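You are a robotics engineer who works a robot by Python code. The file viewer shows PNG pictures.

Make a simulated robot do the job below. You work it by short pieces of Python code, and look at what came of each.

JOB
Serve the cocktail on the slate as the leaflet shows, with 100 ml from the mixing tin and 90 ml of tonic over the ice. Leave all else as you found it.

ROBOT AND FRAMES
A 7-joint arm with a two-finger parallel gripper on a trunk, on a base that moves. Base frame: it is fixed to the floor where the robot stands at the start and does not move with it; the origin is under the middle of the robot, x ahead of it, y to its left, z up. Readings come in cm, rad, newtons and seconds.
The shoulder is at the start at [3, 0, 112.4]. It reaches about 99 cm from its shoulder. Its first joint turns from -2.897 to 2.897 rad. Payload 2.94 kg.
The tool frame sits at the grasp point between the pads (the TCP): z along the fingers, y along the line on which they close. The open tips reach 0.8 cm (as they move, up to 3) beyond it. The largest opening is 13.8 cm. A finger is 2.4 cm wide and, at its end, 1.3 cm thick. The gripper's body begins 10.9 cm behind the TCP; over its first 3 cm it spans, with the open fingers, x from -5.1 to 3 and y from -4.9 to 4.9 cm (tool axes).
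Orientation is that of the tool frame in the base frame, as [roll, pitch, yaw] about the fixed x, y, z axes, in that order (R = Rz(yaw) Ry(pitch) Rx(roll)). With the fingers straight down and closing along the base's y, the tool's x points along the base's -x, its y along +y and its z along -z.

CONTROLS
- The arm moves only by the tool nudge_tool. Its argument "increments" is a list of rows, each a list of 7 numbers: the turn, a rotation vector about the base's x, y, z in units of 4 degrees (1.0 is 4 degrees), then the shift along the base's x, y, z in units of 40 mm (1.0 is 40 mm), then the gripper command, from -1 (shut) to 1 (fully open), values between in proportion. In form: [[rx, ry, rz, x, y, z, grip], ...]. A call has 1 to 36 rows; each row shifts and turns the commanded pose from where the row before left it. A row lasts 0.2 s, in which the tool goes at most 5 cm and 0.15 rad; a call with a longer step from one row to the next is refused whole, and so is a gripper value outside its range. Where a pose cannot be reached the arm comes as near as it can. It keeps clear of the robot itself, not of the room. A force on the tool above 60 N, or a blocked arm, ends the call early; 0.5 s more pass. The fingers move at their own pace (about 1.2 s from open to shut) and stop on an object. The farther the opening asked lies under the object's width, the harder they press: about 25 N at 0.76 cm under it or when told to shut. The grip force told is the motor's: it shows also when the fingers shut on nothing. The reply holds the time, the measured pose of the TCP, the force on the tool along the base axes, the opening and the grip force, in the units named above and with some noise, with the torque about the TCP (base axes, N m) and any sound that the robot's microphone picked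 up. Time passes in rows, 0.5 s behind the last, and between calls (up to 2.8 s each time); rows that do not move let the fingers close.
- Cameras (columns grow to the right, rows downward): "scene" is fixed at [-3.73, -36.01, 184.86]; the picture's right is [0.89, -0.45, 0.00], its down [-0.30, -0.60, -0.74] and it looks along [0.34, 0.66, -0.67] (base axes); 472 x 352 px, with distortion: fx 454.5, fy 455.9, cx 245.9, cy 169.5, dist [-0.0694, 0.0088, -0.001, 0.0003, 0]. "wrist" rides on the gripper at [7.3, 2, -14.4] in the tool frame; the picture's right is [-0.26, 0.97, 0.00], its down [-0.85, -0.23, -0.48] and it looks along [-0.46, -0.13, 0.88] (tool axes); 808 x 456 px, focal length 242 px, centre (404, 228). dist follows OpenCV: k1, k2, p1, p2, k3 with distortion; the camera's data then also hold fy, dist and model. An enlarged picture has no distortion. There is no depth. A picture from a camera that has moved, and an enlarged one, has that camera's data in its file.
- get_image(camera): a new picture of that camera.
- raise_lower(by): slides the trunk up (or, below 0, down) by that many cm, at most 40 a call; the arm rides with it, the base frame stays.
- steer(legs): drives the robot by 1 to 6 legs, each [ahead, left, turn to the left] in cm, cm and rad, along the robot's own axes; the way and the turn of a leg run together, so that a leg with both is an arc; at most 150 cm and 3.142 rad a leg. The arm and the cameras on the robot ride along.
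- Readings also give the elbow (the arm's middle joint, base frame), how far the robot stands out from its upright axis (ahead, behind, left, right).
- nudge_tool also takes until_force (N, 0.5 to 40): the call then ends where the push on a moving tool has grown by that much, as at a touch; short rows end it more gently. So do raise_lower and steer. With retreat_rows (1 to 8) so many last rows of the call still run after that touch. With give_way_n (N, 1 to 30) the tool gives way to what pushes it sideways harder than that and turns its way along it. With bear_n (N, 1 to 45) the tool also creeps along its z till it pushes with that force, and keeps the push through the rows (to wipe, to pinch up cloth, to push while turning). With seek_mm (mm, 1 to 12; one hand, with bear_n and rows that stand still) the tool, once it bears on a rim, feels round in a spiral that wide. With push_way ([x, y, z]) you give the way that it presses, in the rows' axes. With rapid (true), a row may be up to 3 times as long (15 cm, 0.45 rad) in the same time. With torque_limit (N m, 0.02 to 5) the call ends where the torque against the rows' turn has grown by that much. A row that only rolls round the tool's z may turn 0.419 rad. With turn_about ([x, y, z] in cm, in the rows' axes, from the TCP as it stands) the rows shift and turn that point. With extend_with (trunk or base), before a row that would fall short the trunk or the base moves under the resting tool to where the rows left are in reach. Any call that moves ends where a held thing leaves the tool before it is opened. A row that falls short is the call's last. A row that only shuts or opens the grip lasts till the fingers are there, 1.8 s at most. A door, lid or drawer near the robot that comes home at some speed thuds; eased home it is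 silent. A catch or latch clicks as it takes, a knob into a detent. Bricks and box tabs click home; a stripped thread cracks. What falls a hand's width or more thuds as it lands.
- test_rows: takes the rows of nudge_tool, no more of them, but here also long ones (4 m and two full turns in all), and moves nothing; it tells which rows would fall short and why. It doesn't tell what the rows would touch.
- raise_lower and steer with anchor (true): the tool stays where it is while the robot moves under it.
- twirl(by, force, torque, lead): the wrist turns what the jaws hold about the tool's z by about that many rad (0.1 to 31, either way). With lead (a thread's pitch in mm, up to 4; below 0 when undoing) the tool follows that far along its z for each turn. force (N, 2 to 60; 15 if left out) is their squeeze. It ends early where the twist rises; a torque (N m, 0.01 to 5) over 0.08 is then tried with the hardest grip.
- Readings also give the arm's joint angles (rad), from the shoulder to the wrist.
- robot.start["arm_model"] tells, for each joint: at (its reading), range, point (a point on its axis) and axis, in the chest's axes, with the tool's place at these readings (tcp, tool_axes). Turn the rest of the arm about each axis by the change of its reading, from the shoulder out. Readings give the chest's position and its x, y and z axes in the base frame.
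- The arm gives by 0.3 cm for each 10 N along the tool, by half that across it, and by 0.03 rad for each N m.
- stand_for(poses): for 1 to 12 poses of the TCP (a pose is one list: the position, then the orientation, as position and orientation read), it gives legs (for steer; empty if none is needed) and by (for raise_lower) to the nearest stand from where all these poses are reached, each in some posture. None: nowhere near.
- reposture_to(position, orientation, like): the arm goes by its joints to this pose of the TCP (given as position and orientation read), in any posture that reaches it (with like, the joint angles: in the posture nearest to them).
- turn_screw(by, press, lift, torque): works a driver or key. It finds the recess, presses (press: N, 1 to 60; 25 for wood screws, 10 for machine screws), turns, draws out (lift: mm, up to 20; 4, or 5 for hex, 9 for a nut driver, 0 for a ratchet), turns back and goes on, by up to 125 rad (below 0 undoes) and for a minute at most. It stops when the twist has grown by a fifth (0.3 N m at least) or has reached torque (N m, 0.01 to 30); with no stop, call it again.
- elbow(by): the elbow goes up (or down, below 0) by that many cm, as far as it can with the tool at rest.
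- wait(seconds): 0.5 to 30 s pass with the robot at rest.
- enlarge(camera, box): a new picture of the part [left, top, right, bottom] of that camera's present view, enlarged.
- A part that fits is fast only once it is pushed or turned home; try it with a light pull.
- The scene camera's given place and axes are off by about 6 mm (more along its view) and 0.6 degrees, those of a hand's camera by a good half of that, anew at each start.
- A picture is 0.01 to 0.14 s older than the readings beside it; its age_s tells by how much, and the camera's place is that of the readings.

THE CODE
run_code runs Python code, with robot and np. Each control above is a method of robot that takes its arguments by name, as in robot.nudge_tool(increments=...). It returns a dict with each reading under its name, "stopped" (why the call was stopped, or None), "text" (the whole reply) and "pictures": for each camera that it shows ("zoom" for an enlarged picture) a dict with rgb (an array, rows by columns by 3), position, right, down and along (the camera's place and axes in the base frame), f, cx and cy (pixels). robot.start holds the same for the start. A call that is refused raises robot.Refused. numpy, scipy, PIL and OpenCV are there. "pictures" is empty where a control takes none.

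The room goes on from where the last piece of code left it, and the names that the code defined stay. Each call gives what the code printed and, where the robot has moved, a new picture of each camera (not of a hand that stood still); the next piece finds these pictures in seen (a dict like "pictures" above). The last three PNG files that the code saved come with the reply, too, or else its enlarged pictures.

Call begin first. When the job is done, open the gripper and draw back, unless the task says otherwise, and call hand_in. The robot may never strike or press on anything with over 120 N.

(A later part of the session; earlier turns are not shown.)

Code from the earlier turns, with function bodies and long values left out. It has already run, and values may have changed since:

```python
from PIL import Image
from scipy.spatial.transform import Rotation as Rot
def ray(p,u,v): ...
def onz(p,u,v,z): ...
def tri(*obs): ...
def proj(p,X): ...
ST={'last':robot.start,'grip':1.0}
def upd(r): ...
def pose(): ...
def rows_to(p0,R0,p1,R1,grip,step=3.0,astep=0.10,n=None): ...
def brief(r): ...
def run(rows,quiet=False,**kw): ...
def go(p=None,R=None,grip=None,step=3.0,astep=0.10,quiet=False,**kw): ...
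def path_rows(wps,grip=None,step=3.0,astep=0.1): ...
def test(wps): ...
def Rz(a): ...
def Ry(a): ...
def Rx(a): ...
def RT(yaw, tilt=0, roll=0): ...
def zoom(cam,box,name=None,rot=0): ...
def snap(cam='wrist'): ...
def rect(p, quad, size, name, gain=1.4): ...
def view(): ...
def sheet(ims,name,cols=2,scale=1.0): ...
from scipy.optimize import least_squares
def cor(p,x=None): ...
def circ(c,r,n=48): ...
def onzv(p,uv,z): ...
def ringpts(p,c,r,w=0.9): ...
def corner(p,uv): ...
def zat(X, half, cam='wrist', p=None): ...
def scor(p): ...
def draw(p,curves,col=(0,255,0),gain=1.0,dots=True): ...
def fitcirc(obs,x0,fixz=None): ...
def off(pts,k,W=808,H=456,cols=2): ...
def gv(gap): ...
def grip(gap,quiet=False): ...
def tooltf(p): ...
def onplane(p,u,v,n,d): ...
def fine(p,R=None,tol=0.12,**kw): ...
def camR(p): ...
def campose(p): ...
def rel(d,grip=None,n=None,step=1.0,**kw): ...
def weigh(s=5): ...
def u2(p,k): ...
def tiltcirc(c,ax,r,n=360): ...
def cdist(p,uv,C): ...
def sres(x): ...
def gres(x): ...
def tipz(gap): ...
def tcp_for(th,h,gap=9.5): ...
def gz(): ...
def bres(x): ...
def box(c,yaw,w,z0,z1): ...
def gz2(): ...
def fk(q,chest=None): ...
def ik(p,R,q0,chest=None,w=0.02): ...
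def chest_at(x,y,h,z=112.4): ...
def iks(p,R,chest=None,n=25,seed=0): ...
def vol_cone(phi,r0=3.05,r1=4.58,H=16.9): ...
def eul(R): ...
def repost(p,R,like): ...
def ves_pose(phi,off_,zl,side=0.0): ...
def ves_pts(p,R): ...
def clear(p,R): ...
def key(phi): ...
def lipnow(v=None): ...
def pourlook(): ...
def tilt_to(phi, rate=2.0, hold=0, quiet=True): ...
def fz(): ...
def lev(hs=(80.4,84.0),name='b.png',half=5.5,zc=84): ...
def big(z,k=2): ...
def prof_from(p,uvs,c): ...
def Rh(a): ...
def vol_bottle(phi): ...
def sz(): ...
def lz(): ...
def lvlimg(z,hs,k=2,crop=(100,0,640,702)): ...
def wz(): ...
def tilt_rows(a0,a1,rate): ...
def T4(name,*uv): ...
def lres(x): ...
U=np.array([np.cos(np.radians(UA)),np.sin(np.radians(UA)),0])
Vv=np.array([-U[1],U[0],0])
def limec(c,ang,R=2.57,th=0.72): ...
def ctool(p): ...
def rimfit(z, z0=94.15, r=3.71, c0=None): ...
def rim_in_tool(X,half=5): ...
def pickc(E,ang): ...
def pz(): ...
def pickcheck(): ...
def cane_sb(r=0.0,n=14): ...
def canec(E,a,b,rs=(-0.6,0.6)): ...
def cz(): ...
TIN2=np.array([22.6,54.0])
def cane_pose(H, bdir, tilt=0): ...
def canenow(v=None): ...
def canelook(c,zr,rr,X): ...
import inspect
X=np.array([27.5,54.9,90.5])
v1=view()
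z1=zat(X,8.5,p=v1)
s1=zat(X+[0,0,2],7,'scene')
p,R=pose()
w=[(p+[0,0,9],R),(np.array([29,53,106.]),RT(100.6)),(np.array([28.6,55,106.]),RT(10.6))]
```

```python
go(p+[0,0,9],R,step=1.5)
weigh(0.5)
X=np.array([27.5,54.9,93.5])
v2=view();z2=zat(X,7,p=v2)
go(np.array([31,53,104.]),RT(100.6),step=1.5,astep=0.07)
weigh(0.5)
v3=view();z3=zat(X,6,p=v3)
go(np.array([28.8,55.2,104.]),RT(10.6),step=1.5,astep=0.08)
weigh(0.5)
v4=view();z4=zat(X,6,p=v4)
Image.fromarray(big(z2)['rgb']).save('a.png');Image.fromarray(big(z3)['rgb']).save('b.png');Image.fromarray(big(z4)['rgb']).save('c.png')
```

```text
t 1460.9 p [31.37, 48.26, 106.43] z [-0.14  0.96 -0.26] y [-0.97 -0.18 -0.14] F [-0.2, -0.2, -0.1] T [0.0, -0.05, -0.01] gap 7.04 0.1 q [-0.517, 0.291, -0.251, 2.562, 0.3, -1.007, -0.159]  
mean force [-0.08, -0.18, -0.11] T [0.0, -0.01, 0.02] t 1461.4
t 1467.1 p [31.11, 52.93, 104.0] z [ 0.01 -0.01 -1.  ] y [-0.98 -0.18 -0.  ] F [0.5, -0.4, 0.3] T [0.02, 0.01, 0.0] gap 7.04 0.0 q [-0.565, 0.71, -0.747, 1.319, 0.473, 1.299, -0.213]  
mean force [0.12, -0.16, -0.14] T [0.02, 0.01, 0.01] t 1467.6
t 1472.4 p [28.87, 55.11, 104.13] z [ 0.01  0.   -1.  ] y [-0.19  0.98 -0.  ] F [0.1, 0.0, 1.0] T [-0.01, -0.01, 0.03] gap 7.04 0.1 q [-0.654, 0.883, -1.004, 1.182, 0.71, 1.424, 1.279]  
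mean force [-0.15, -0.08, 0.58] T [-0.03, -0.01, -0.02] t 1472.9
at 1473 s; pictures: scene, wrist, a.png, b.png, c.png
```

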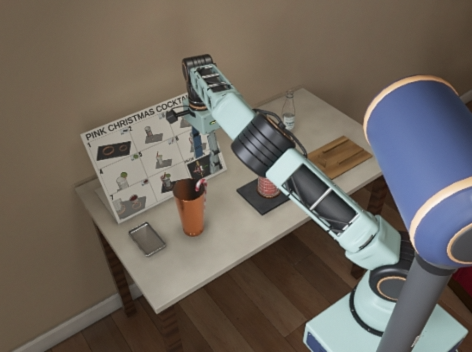

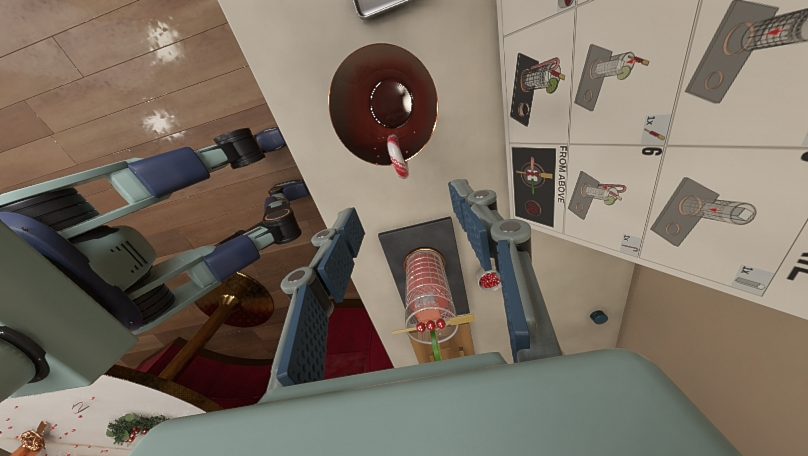

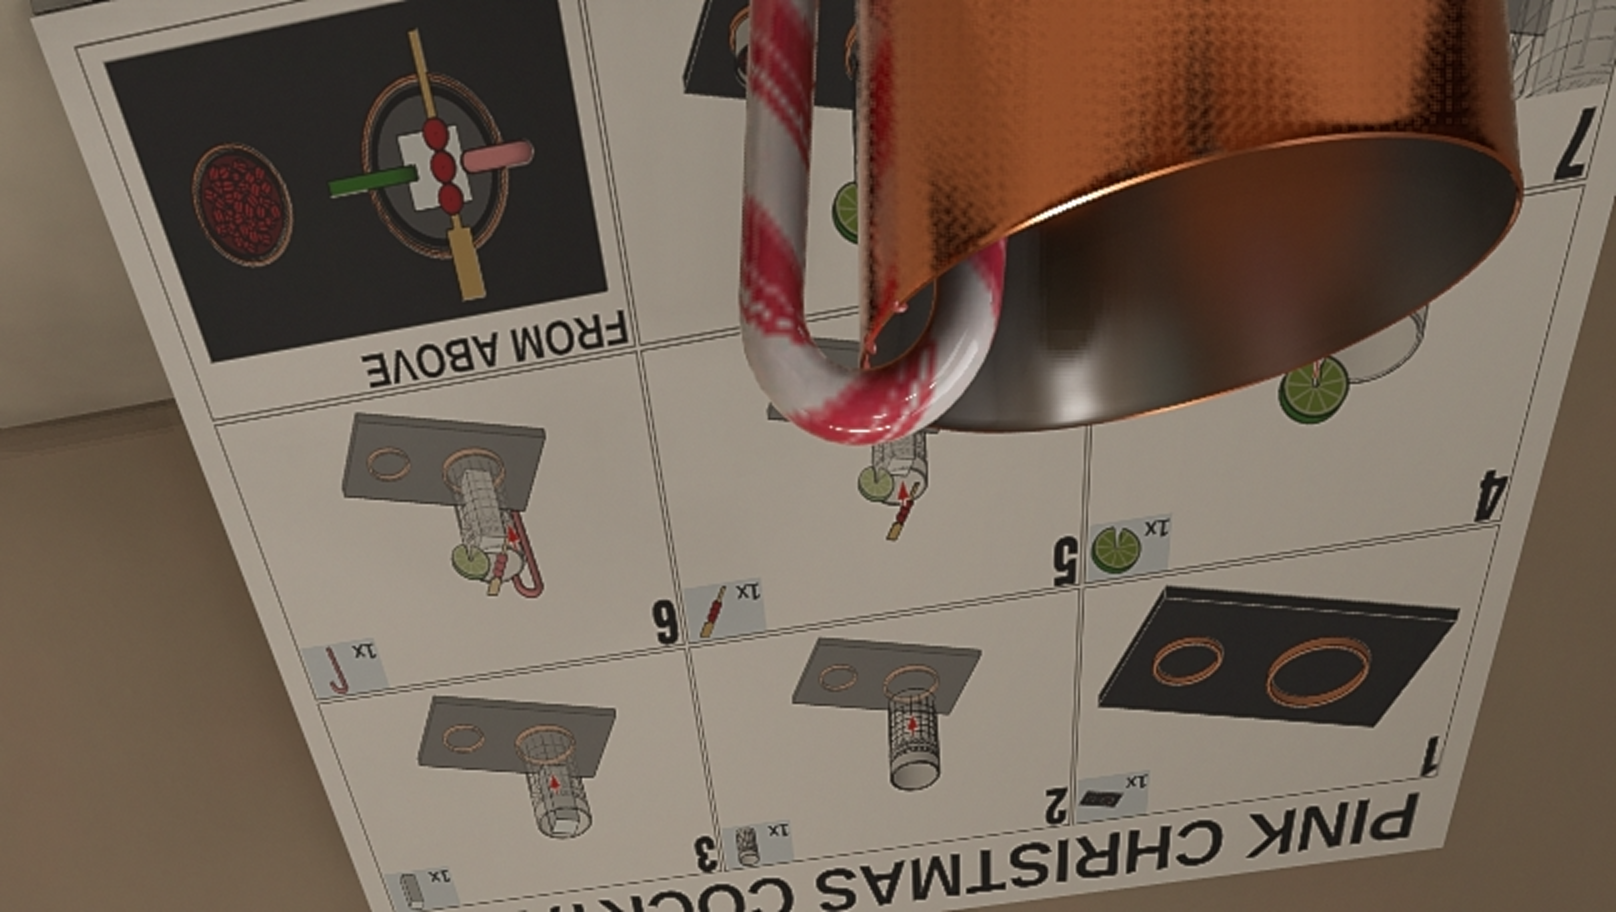

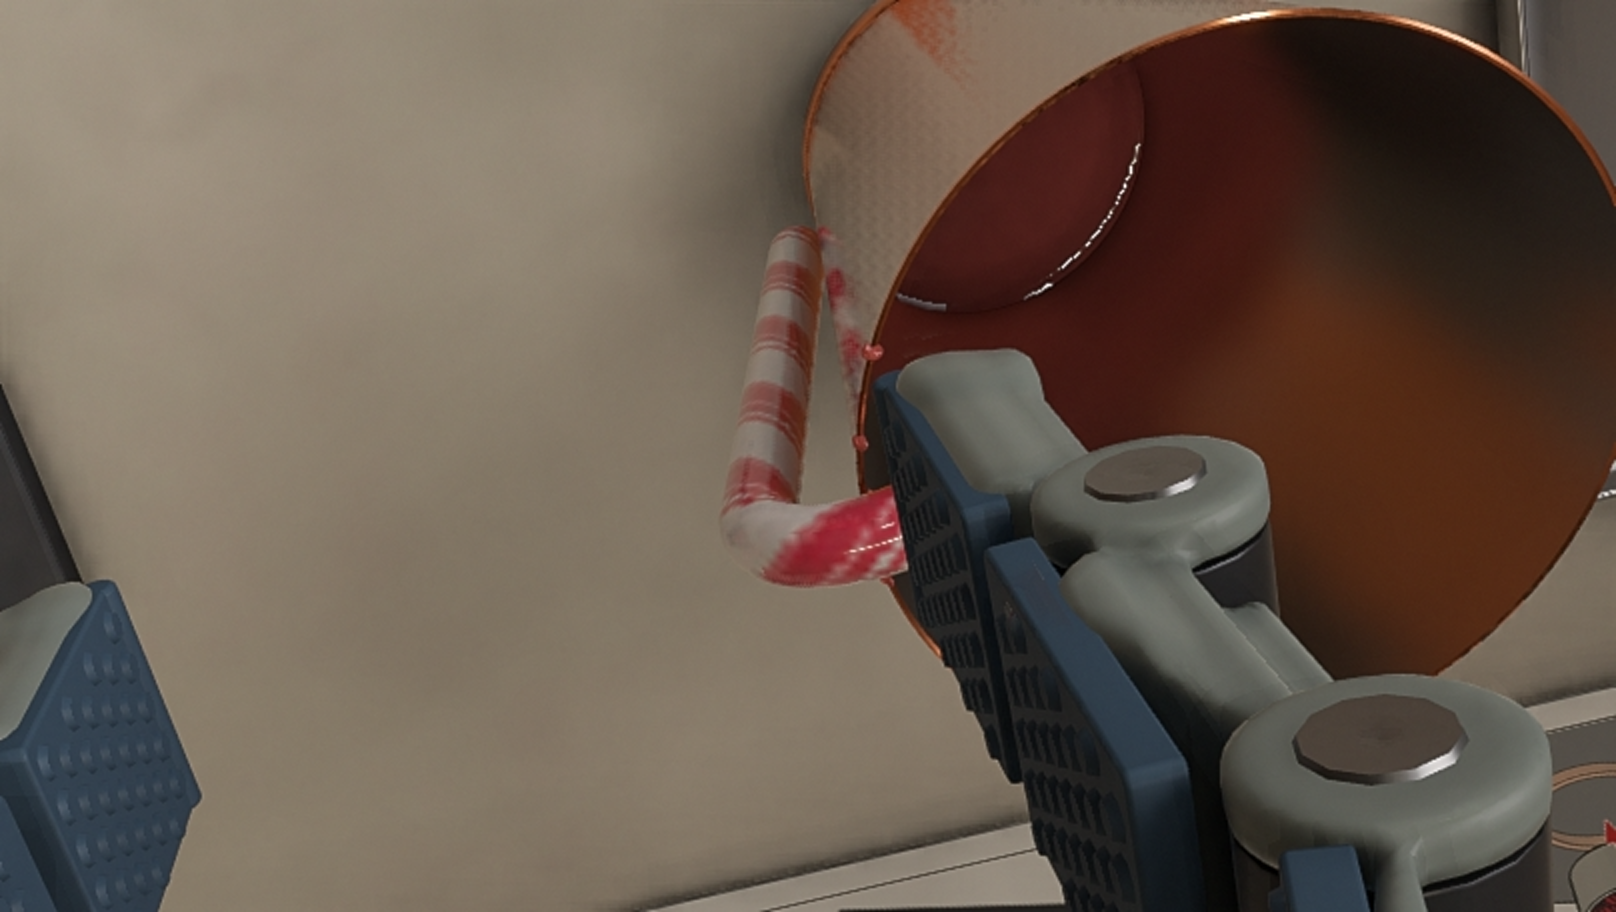

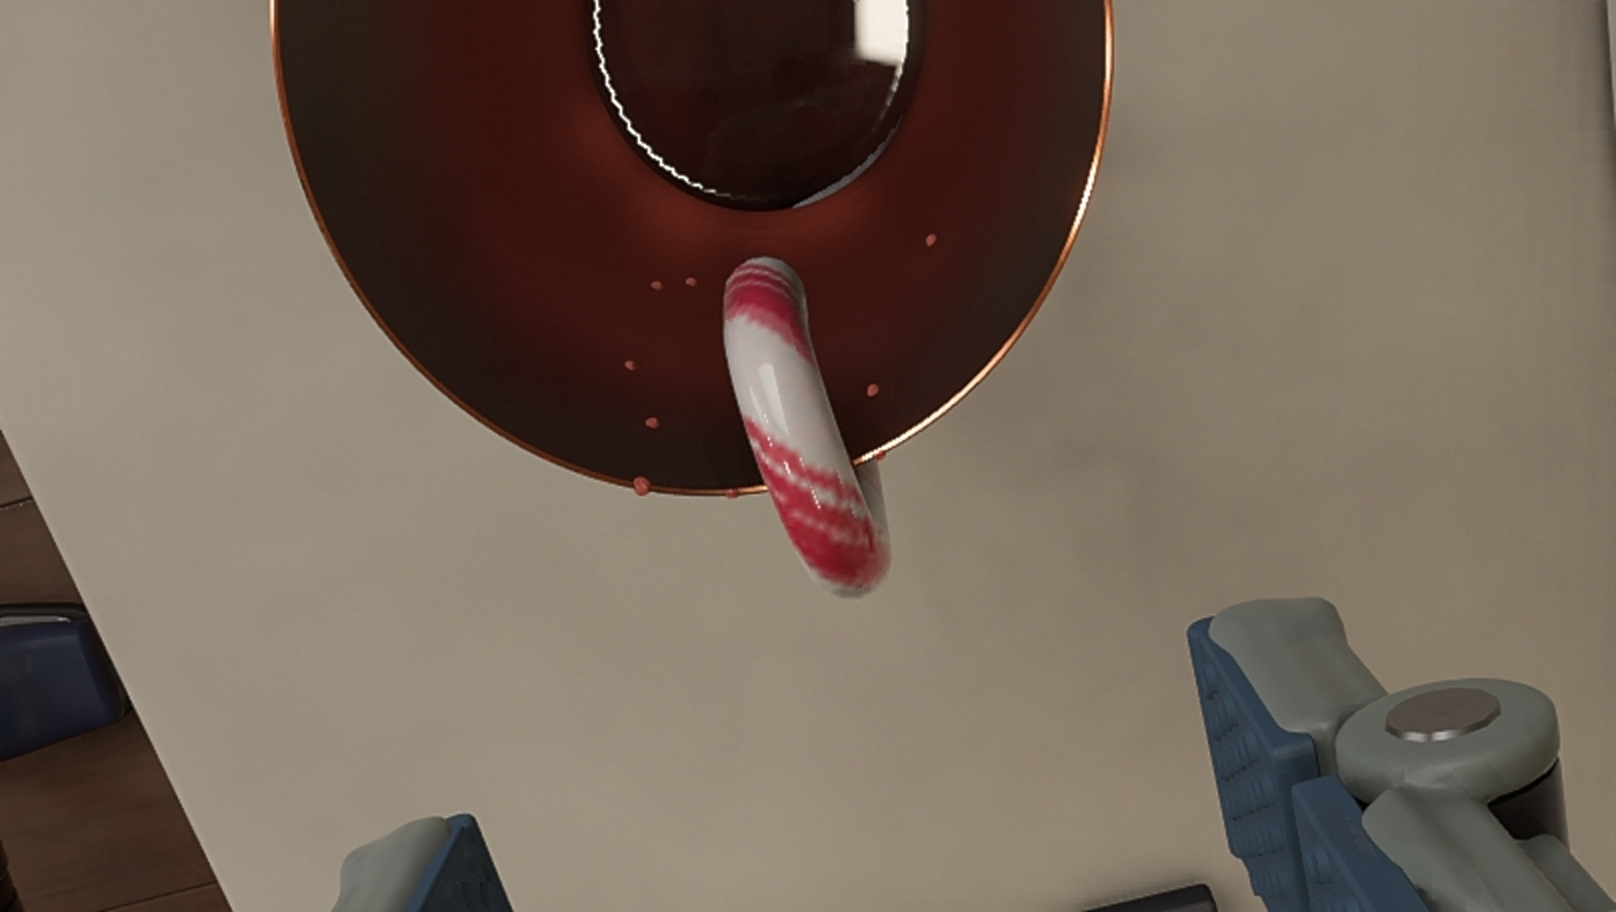

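```python
def canecl(E,a,b,n=200):
    s=np.linspace(0,11.7,n);th=np.linspace(0,np.pi,n//2)
    sb=np.r_[np.c_[s,0*s],np.c_[11.7+1.5*np.sin(th),1.5-1.5*np.cos(th)],np.c_[np.linspace(11.7,11.0,10),np.full(10,3.0)]]
    return E+sb[:,:1]*a+sb[:,1:]*b
def canefit(obs,E0,a0,b0,w=0.02):
    M0=np.stack([a0,b0,np.cross(a0,b0)],1);C0=E0+11.7*a0+1.5*b0
    def un(x):
        M=Rot.from_rotvec(x[3:]).as_matrix()@M0;C=C0+x[:3];return C-11.7*M[:,0]-1.5*M[:,1],M[:,0],M[:,1]
    def res(x):
        L=canecl(*un(x),600);out=[]
        for p,uv in obs:
            for u,v in uv:
                o,d=ray(p,u,v);D=L-o;out.append(np.min(np.linalg.norm(D-np.outer(D@d,d),axis=1))-0.5)
        return np.r_[out,w*x]
    s=least_squares(res,np.zeros(6),diff_step=None,x_scale=[1,1,1,.1,.1,.1],jac='3-point')
    return un(s.x),s.fun[:-6]
B1,B2,B3,B4=big(z1),big(z2),big(z3),big(z4)
obs=[(B1,[(797,20),(790,170),(781,330),(770,520),(763,660),(852,20),(843,170),(832,330),(820,520),(813,660),(850,766),(790,735)]),
(B2,[(752,20),(745,170),(740,290),(817,20),(810,170),(804,290),(770,400),(860,445),(950,410),(1003,290),(860,371),(935,295)]),
(B3,[(768,250),(745,380),(722,510),(822,260),(810,380),(799,490),(745,565),(815,587),(890,578),(850,499)]),
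(B4,[(724,310),(745,430),(790,545),(806,305),(835,415),(850,598),(890,555)])]
t=np.radians(9);a0=np.cos(t)*np.array([0,0,1.])+np.sin(t)*U;b0=-np.cos(t)*U+np.sin(t)*np.array([0,0,1.])
C0=np.r_[TIN2,94.3]+4.5*U+0.2*Vv;E0=C0-11.7*a0-1.5*b0
(E,a,b),res=canefit(obs,E0,a0,b0);print(res.round(2))
C=E+11.7*a+1.5*b;d=C-np.r_[TIN2,0];print('C',C,'u,v',d@U,d@Vv,'a',a@U,a@Vv,a[2],'b',b@U,b@Vv,b[2],'E',E)
rim=circ([*TIN2,95.25],4.6,120)
sheet([draw(B,canec(E,a,b,(-0.5,0.5))+[rim]) for B in (B1,B2,B3,B4)],'a.png',2,0.6)
Image.fromarray(draw(B4,canec(E,a,b,(-0.5,0.5))+[rim])).save('b.png')
```

```text
[-0.06 -0.06 -0.04  0.01  0.02  0.01  0.   -0.03 -0.06 -0.04 -0.16 -0.1  -0.1  -0.06 -0.04  0.07  0.06  0.04 -0.05 -0.03  0.05  0.11  0.02 -0.08
  0.04  0.06  0.07 -0.06 -0.09 -0.11  0.11  0.11  0.08 -0.06  0.03  0.07  0.04 -0.28 -0.42  0.2   0.15]
C [26.78 54.92 94.47] u,v 4.276554558454588 0.13091384306003562 a 0.157851866874409 -0.00013399564995106306 0.9874627943216037 b -0.9867780913182552 -0.037254858849885164 0.15773735761187405 E [26.41 54.9  82.68]
at 1473 s; pictures: a.png, b.png
```

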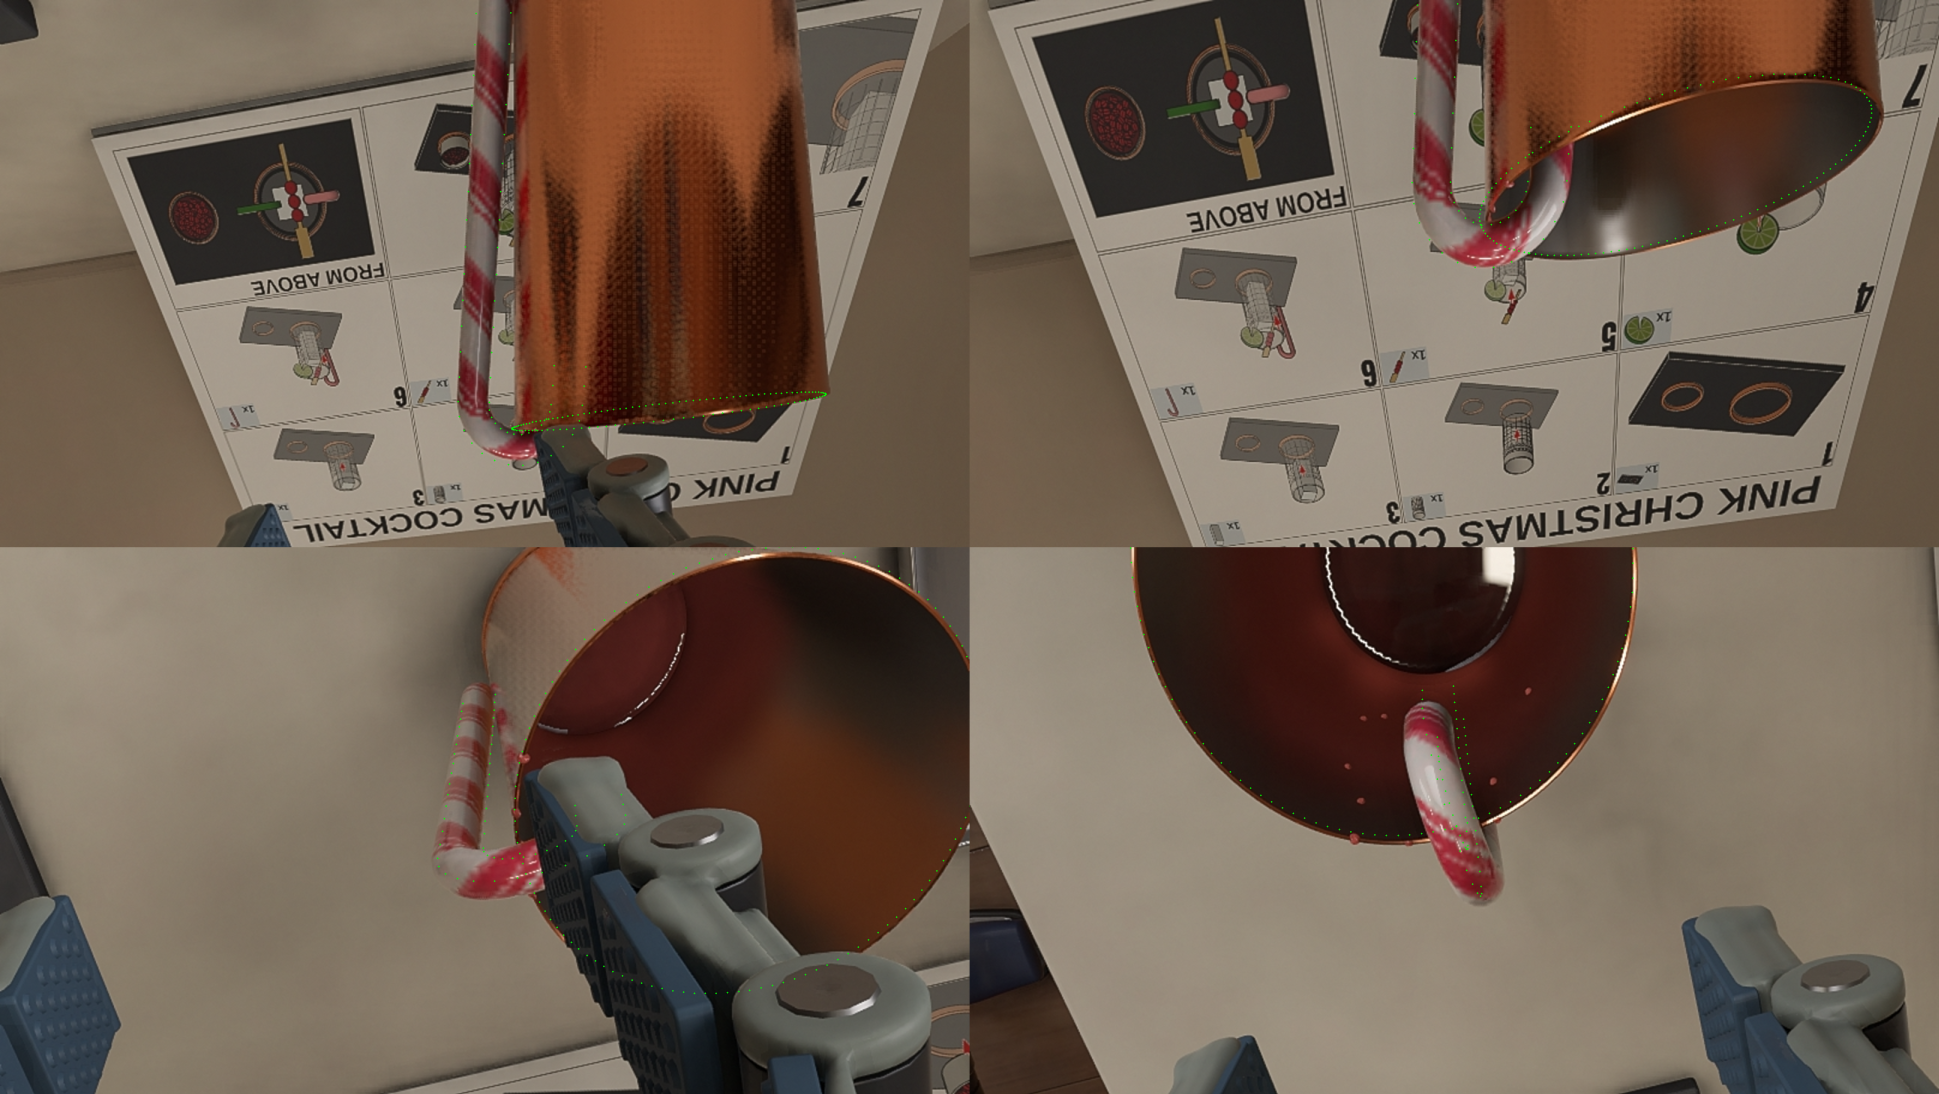

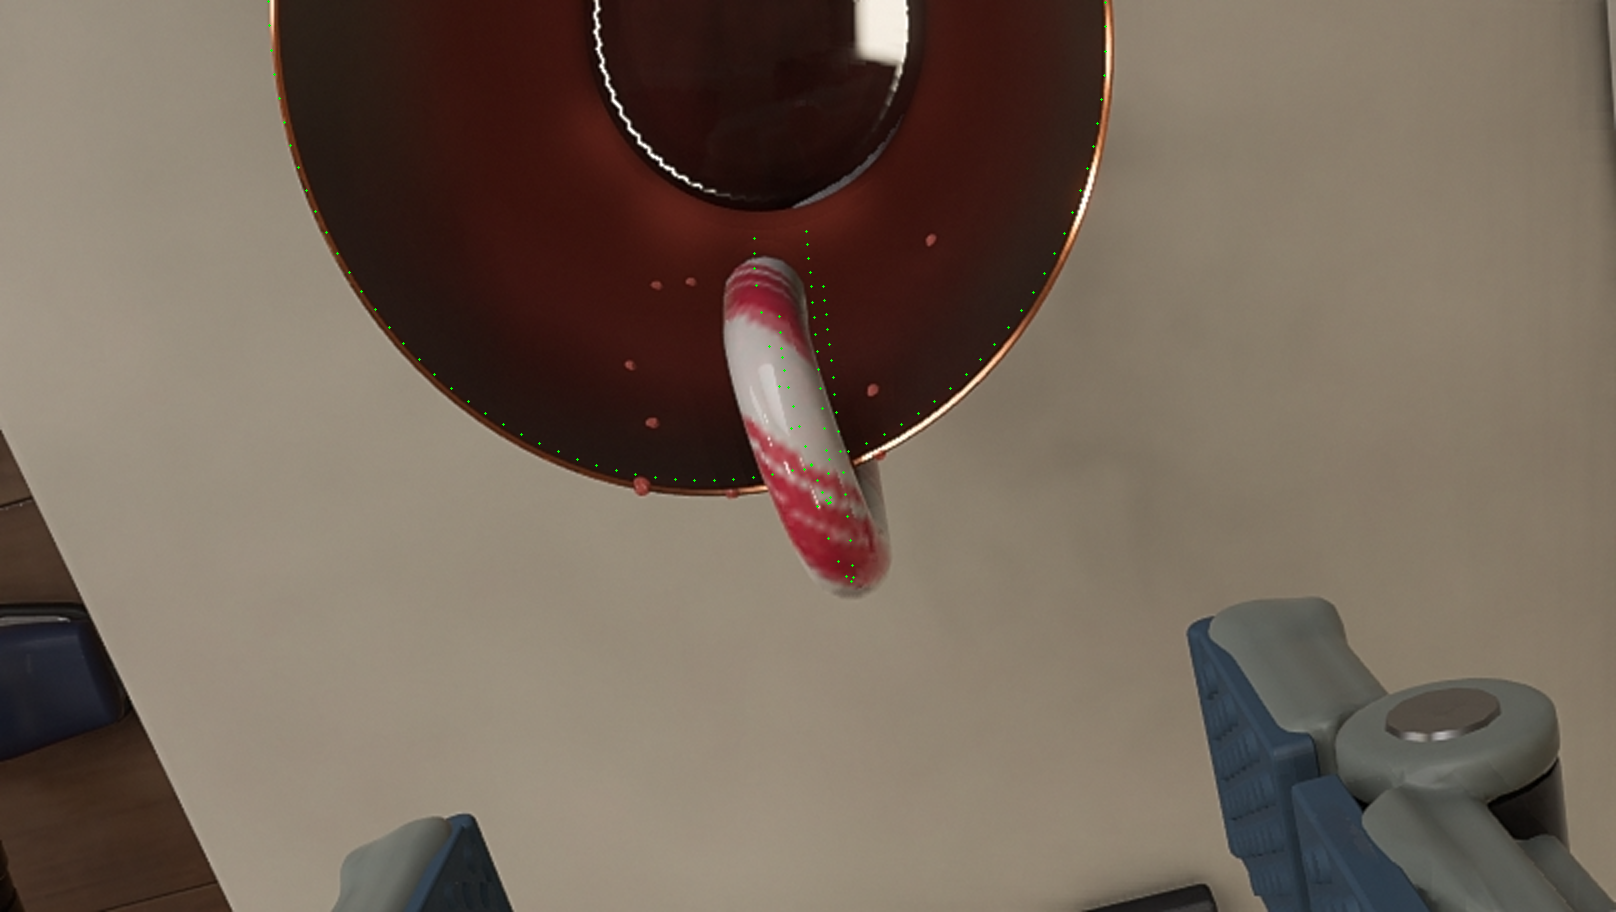

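```python
rp=[(274,20),(290,150),(340,265),(420,365),(520,445),(600,477),(700,493),(900,441),(970,390),(1040,298),(1085,200),(1110,60)]
x,e=fitcirc([(B4,rp)],[22.6,54,95.3,4.6],fixz=95.3);print(x,e)
T4=x[:2]
# cane in this view: shift by tin offset, then fit v offset / yaw only
sh=np.r_[T4-np.array(TIN2),0]
(E4,a4,b4),res=canefit([(B4,[(724,310),(745,430),(790,545),(806,305),(835,415),(850,598),(890,555),(765,256),(878,480)])],E+sh,a,b,w=np.array([.3,.3,1,3,3,.3]))
print(res.round(2));C4=E4+11.7*a4+1.5*b4;d=C4-np.r_[T4,0];print('C',C4,'u,v',d@U,d@Vv,'a',a4@U,a4@Vv,a4[2],'b',b4@U,b4@Vv,b4[2])
print(campose(v4)[0],pose()[0])
Image.fromarray(draw(B4,canec(E4,a4,b4,(0,))+[circ([*T4,95.3],x[3],120)])).save('b.png')
```

```text
[22.74 54.04 95.3   4.6 ] 0.016945648327486438
[ 0.03  0.01 -0.05 -0.21 -0.44  0.05  0.13  0.05  0.08]
C [26.94 54.89 94.48] u,v 4.276946836800002 0.06867760749876073 a 0.14752633452162028 -0.007567636494101759 0.9890291762635258 b -0.9883542532480585 -0.038847114693685264 0.14712841930248646
[ 29.03  55.27 104.05] [ 28.92  55.14 104.12]
at 1473 s; pictures: b.png
```

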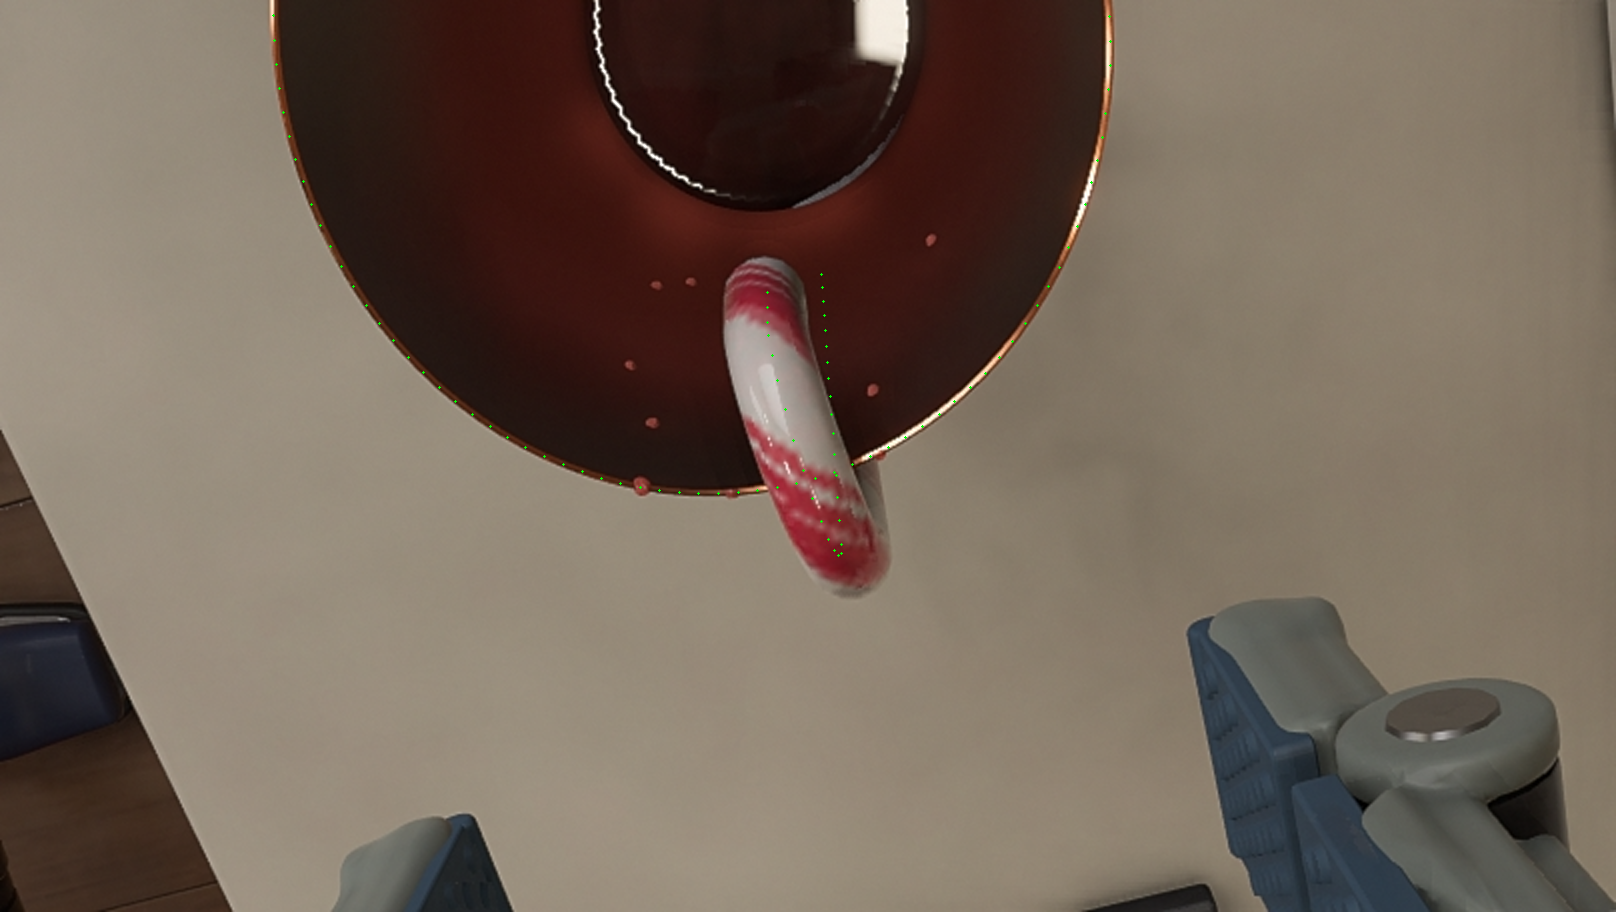

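```python
RG=RT(12.0,-5)
print(RG[:,2]@U)
P0=np.r_[T4,95.3]+6.12*U+0.12*Vv
PG=P0-RG[:,2]*0.85
off=pose()[0]-campose(v4)[0]
fine(PG-RG[:,2]*4.2+off,RG,grip=gv(3.2),step=1.0)
weigh(0.5)
v5=view();z5=zat(X+[0,0,1.5],5.5,p=v5);B5=big(z5)
t,R=campose(v5);print(t,pose()[0],PG-RG[:,2]*4.2)
Image.fromarray(draw(B5,canec(E4,a4,b4,(0,))+[circ([*T4,95.3],4.6,120)])).save('a.png')
s=big(zat(X+[0,0,2],7,'scene'));Image.fromarray(s['rgb']).save('b.png')
```

```text
-0.08712972586781943
t 1474.7 p [29.21, 55.11, 100.31] z [-0.09 -0.01 -1.  ] y [-0.2   0.98  0.01] F [-0.8, -0.4, 0.2] T [0.0, -0.01, 0.0] gap 3.24 0.1 q [-0.613, 0.899, -0.96, 1.26, 0.81, 1.36, 1.182]  
mean force [-0.1, -0.26, -0.09] T [0.02, 0.0, 0.01] t 1475.2
[ 29.13  55.4  100.21] [ 29.22  55.12 100.33] [ 29.17  55.37 100.33]
at 1476 s; pictures: scene, wrist, a.png, b.png
```

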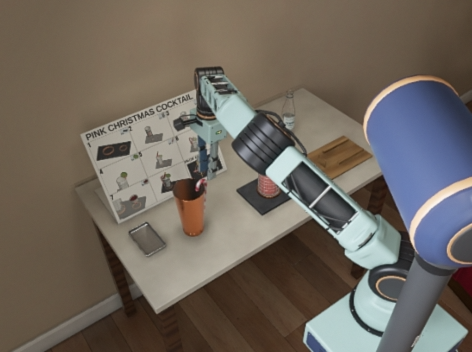

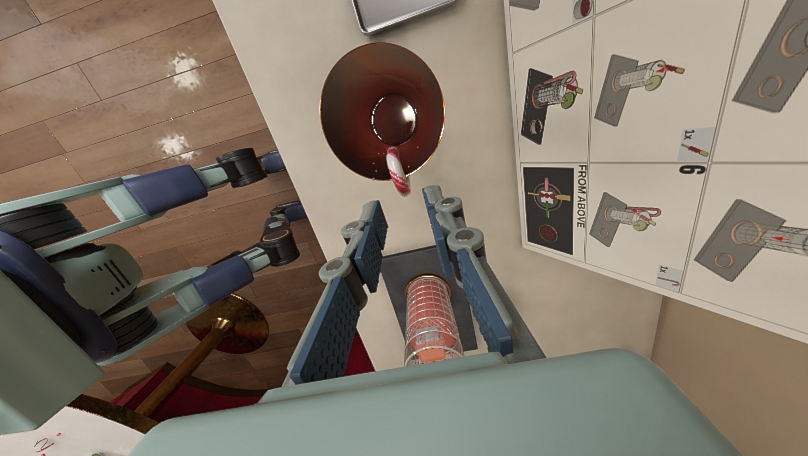

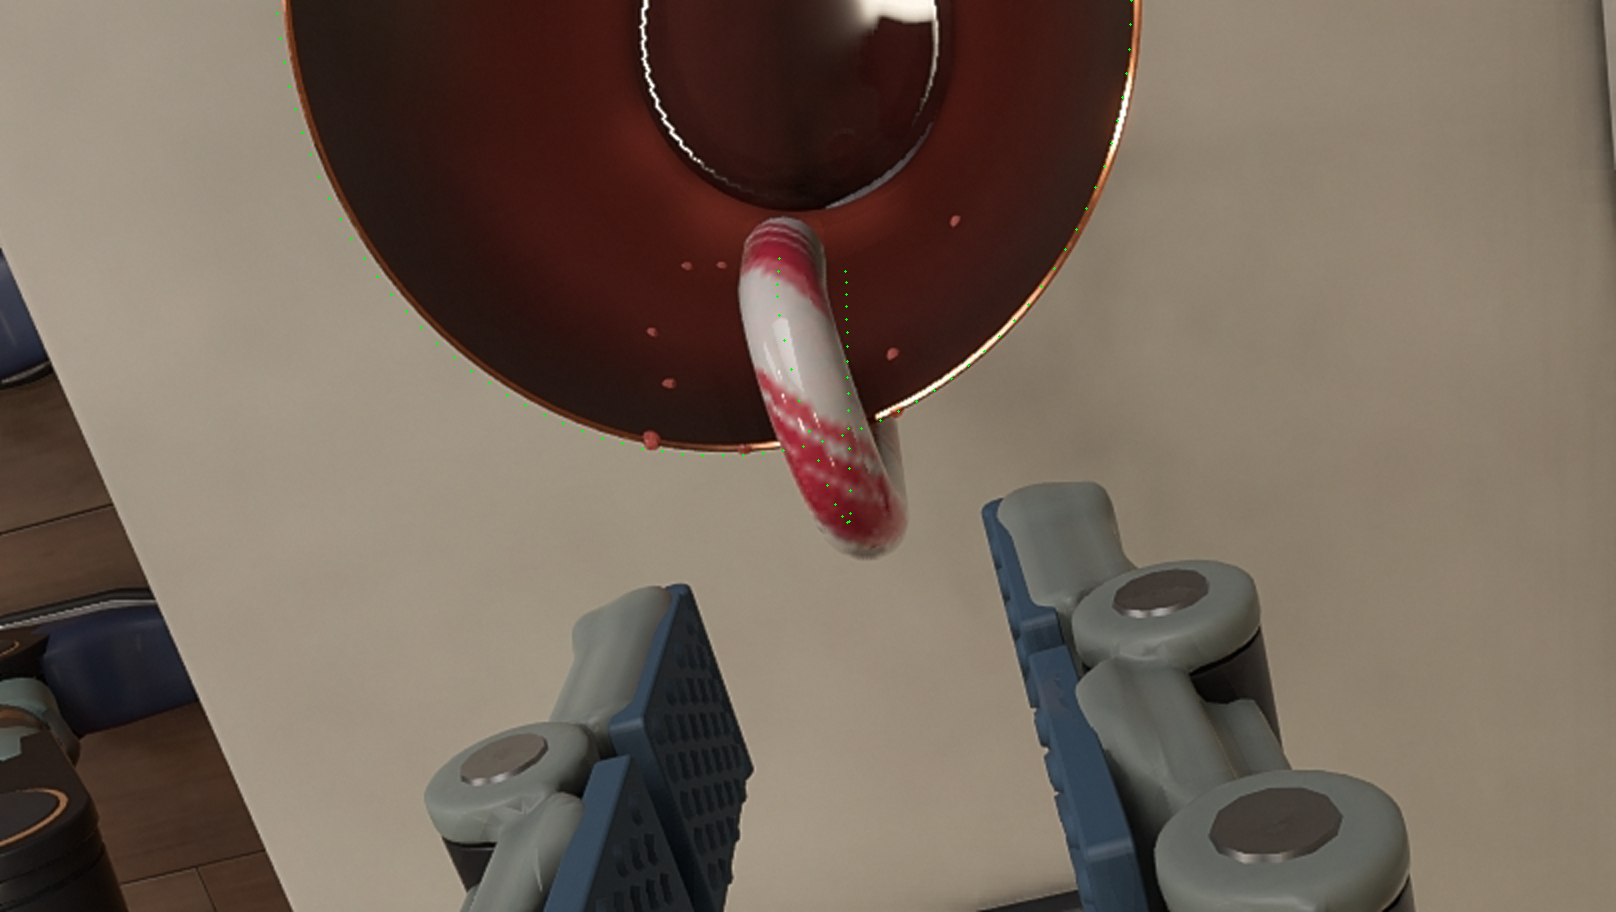

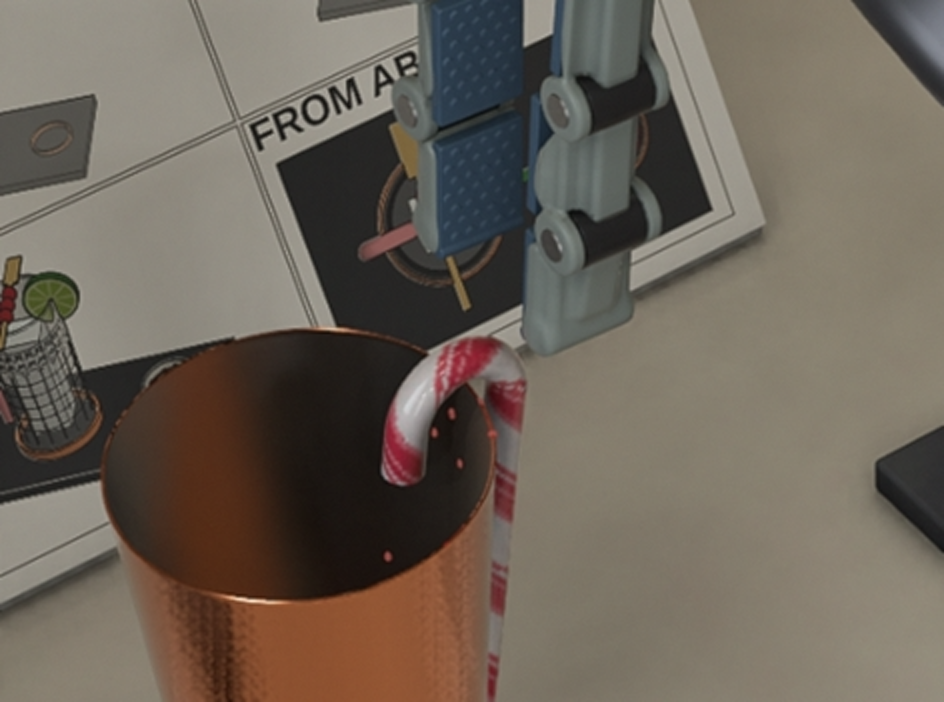

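```python
rp=[(289,10),(318,150),(380,265),(460,355),(550,412),(620,438),(720,451),(920,395),(1000,335),(1070,250),(1115,150),(1137,20)]
x,e=fitcirc([(B5,rp)],[22.6,54,95.3,4.6],fixz=95.3);print(x,e);T5=x[:2]
t,R=campose(v5)
PG5=PG+np.r_[T5-T4,0]
d=PG5-t;print(d,d@U,d@Vv)
lat=d-RG[:,2]*(d@RG[:,2]);print('lat',lat)
rel(lat+RG[:,2]*1.0,n=4,quiet=True)
r=rel(RG[:,2]*(d@RG[:,2]-1.0),step=0.25,until_force=2.0)
weigh(0.5)
v6=view();z6=zat(X+[0,0,1.5],5.0,p=v6);B6=big(z6)
t,R=campose(v6);print(t,pose()[0],PG5)
Image.fromarray(draw(B6,canec(E4,a4,b4,(0,))+[circ([*T5,95.3],4.6,120)])).save('a.png')
s=big(zat(X+[0,0,2],7,'scene'));Image.fromarray(s['rgb']).save('b.png')
```

```text
[22.73 54.12 95.3   4.58] 0.019023575527312937
[-0.33 -0.02 -4.06] -0.332540657400217 0.04352707918856111
lat [ 0.01  0.06 -0.  ]
t 1479.7 p [28.85, 55.1, 96.13] z [-0.09 -0.01 -1.  ] y [-0.2   0.98  0.01] F [-0.7, -0.7, 0.1] T [0.05, -0.01, 0.0] gap 3.24 0.1 q [-0.609, 0.942, -0.922, 1.297, 0.834, 1.283, 1.166]  
mean force [0.0, -0.33, -0.01] T [0.0, 0.0, 0.0] t 1480.2
[28.72 55.5  96.32] [28.84 55.09 96.16] [28.8  55.38 96.15]
at 1481 s; pictures: scene, wrist, a.png, b.png
```

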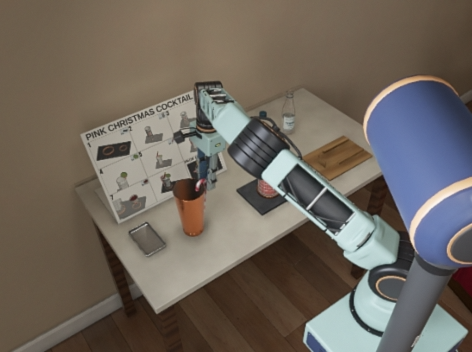

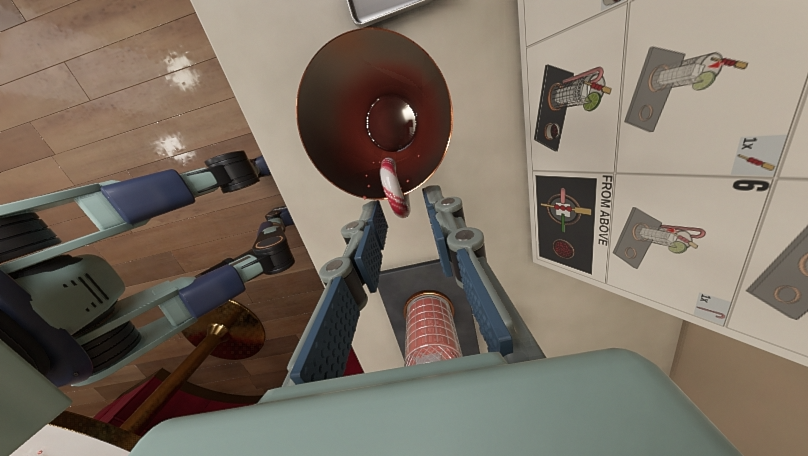

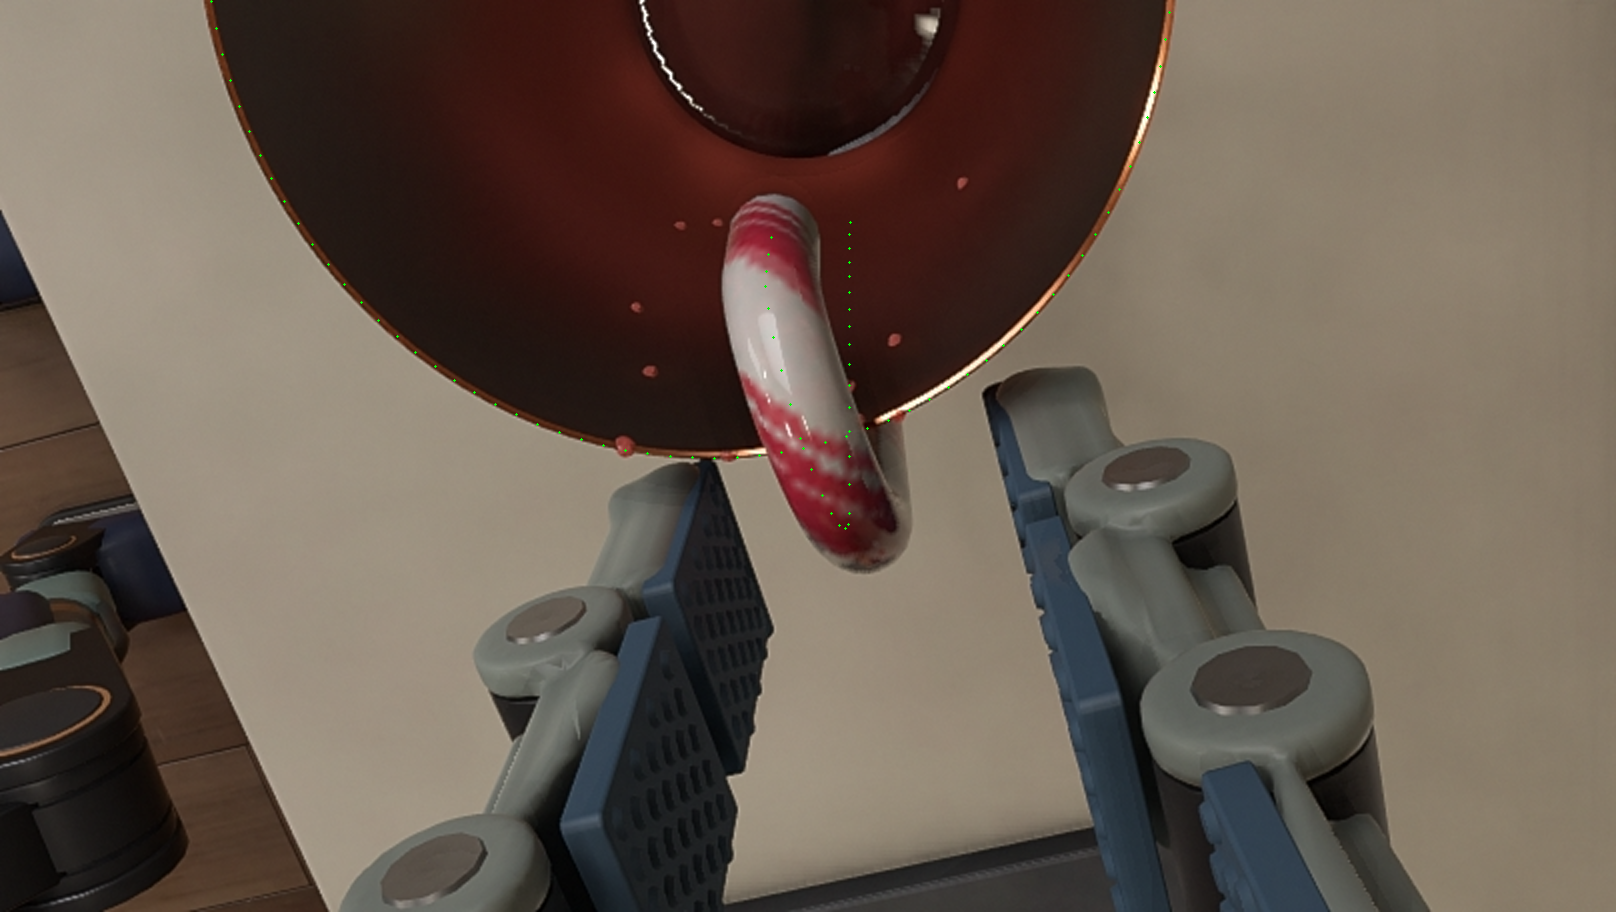

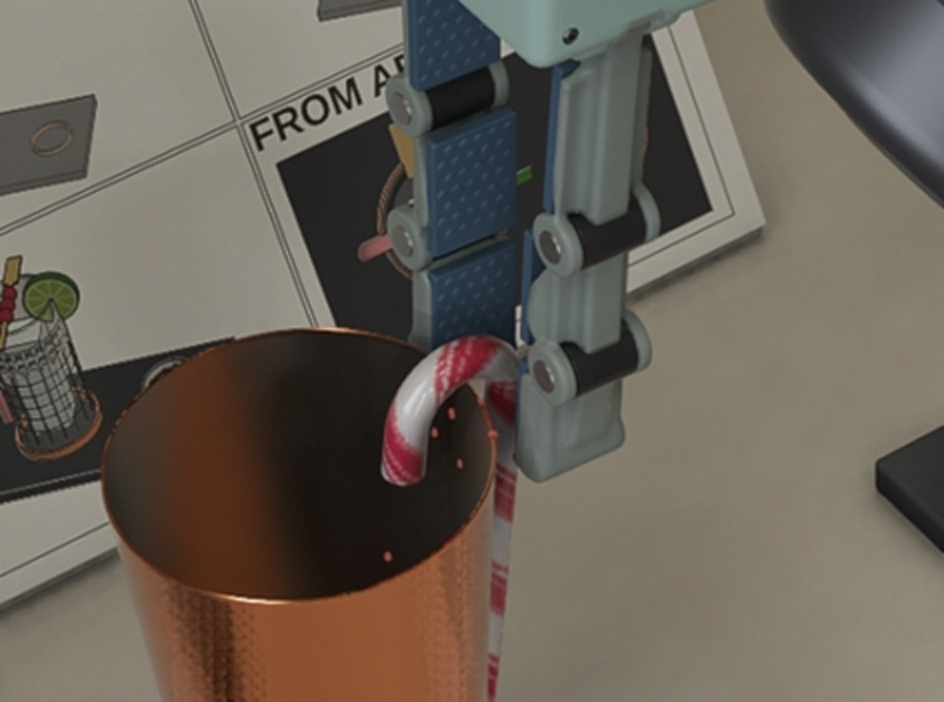

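```python
t,R=campose(v6)
Ct=R.T@(C4+0.05*Vv-t);St=R.T@(E4+11.7*a4+0.05*Vv-t);print('C tool',Ct,'shaft top tool',St,'a',R.T@a4,'b',R.T@b4)
rel(R[:,1]*St[1],n=2,quiet=True)
rows=[[0,0,0,0,0,0,gv(g)] for g in (2.6,2.0,1.6,1.2)]
run(rows)
grip(0.3);weigh(1);brief(ST['last'])
v7=view();z7=zat(X+[0,0,1.5],5.0,p=v7);B7=big(z7)
Image.fromarray(draw(B7,canec(E4,a4,b4,(0,))+[circ([*T5,95.3],4.6,120)])).save('a.png')
s=big(zat(X+[0,0,2],7,'scene'));Image.fromarray(s['rgb']).save('b.png')
```

```text
C tool [ 1.69 -0.19  2.  ] shaft top tool [ 0.2  -0.16  2.08] a [-0.06 -0.01 -1.  ] b [ 1.   -0.02 -0.06]
t 1483.1 p [28.65, 55.04, 96.18] z [-0.09 -0.01 -1.  ] y [-0.2   0.98  0.01] F [0.1, -0.4, -0.2] T [-0.02, 0.02, 0.02] gap 1.26 0.0 q [-0.614, 0.935, -0.922, 1.309, 0.833, 1.278, 1.162]  
t 1484.1 p [28.65, 55.04, 96.17] z [-0.09 -0.01 -1.  ] y [-0.2   0.98  0.01] F [0.4, -0.6, 0.0] T [0.01, 0.03, 0.0] gap 1.01 17.1 q [-0.613, 0.935, -0.922, 1.309, 0.833, 1.278, 1.161]  
mean force [-0.04, -0.18, -0.11] T [-0.01, -0.01, 0.0] t 1485.1
t 1485.1 p [28.64, 55.04, 96.23] z [-0.09 -0.01 -1.  ] y [-0.2   0.98  0.  ] F [-0.5, -0.3, -0.4] T [-0.01, -0.01, 0.0] gap 1.01 16.8 q [-0.613, 0.935, -0.92, 1.307, 0.829, 1.279, 1.161]
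at 1486 s; pictures: scene, wrist, a.png, b.png
```

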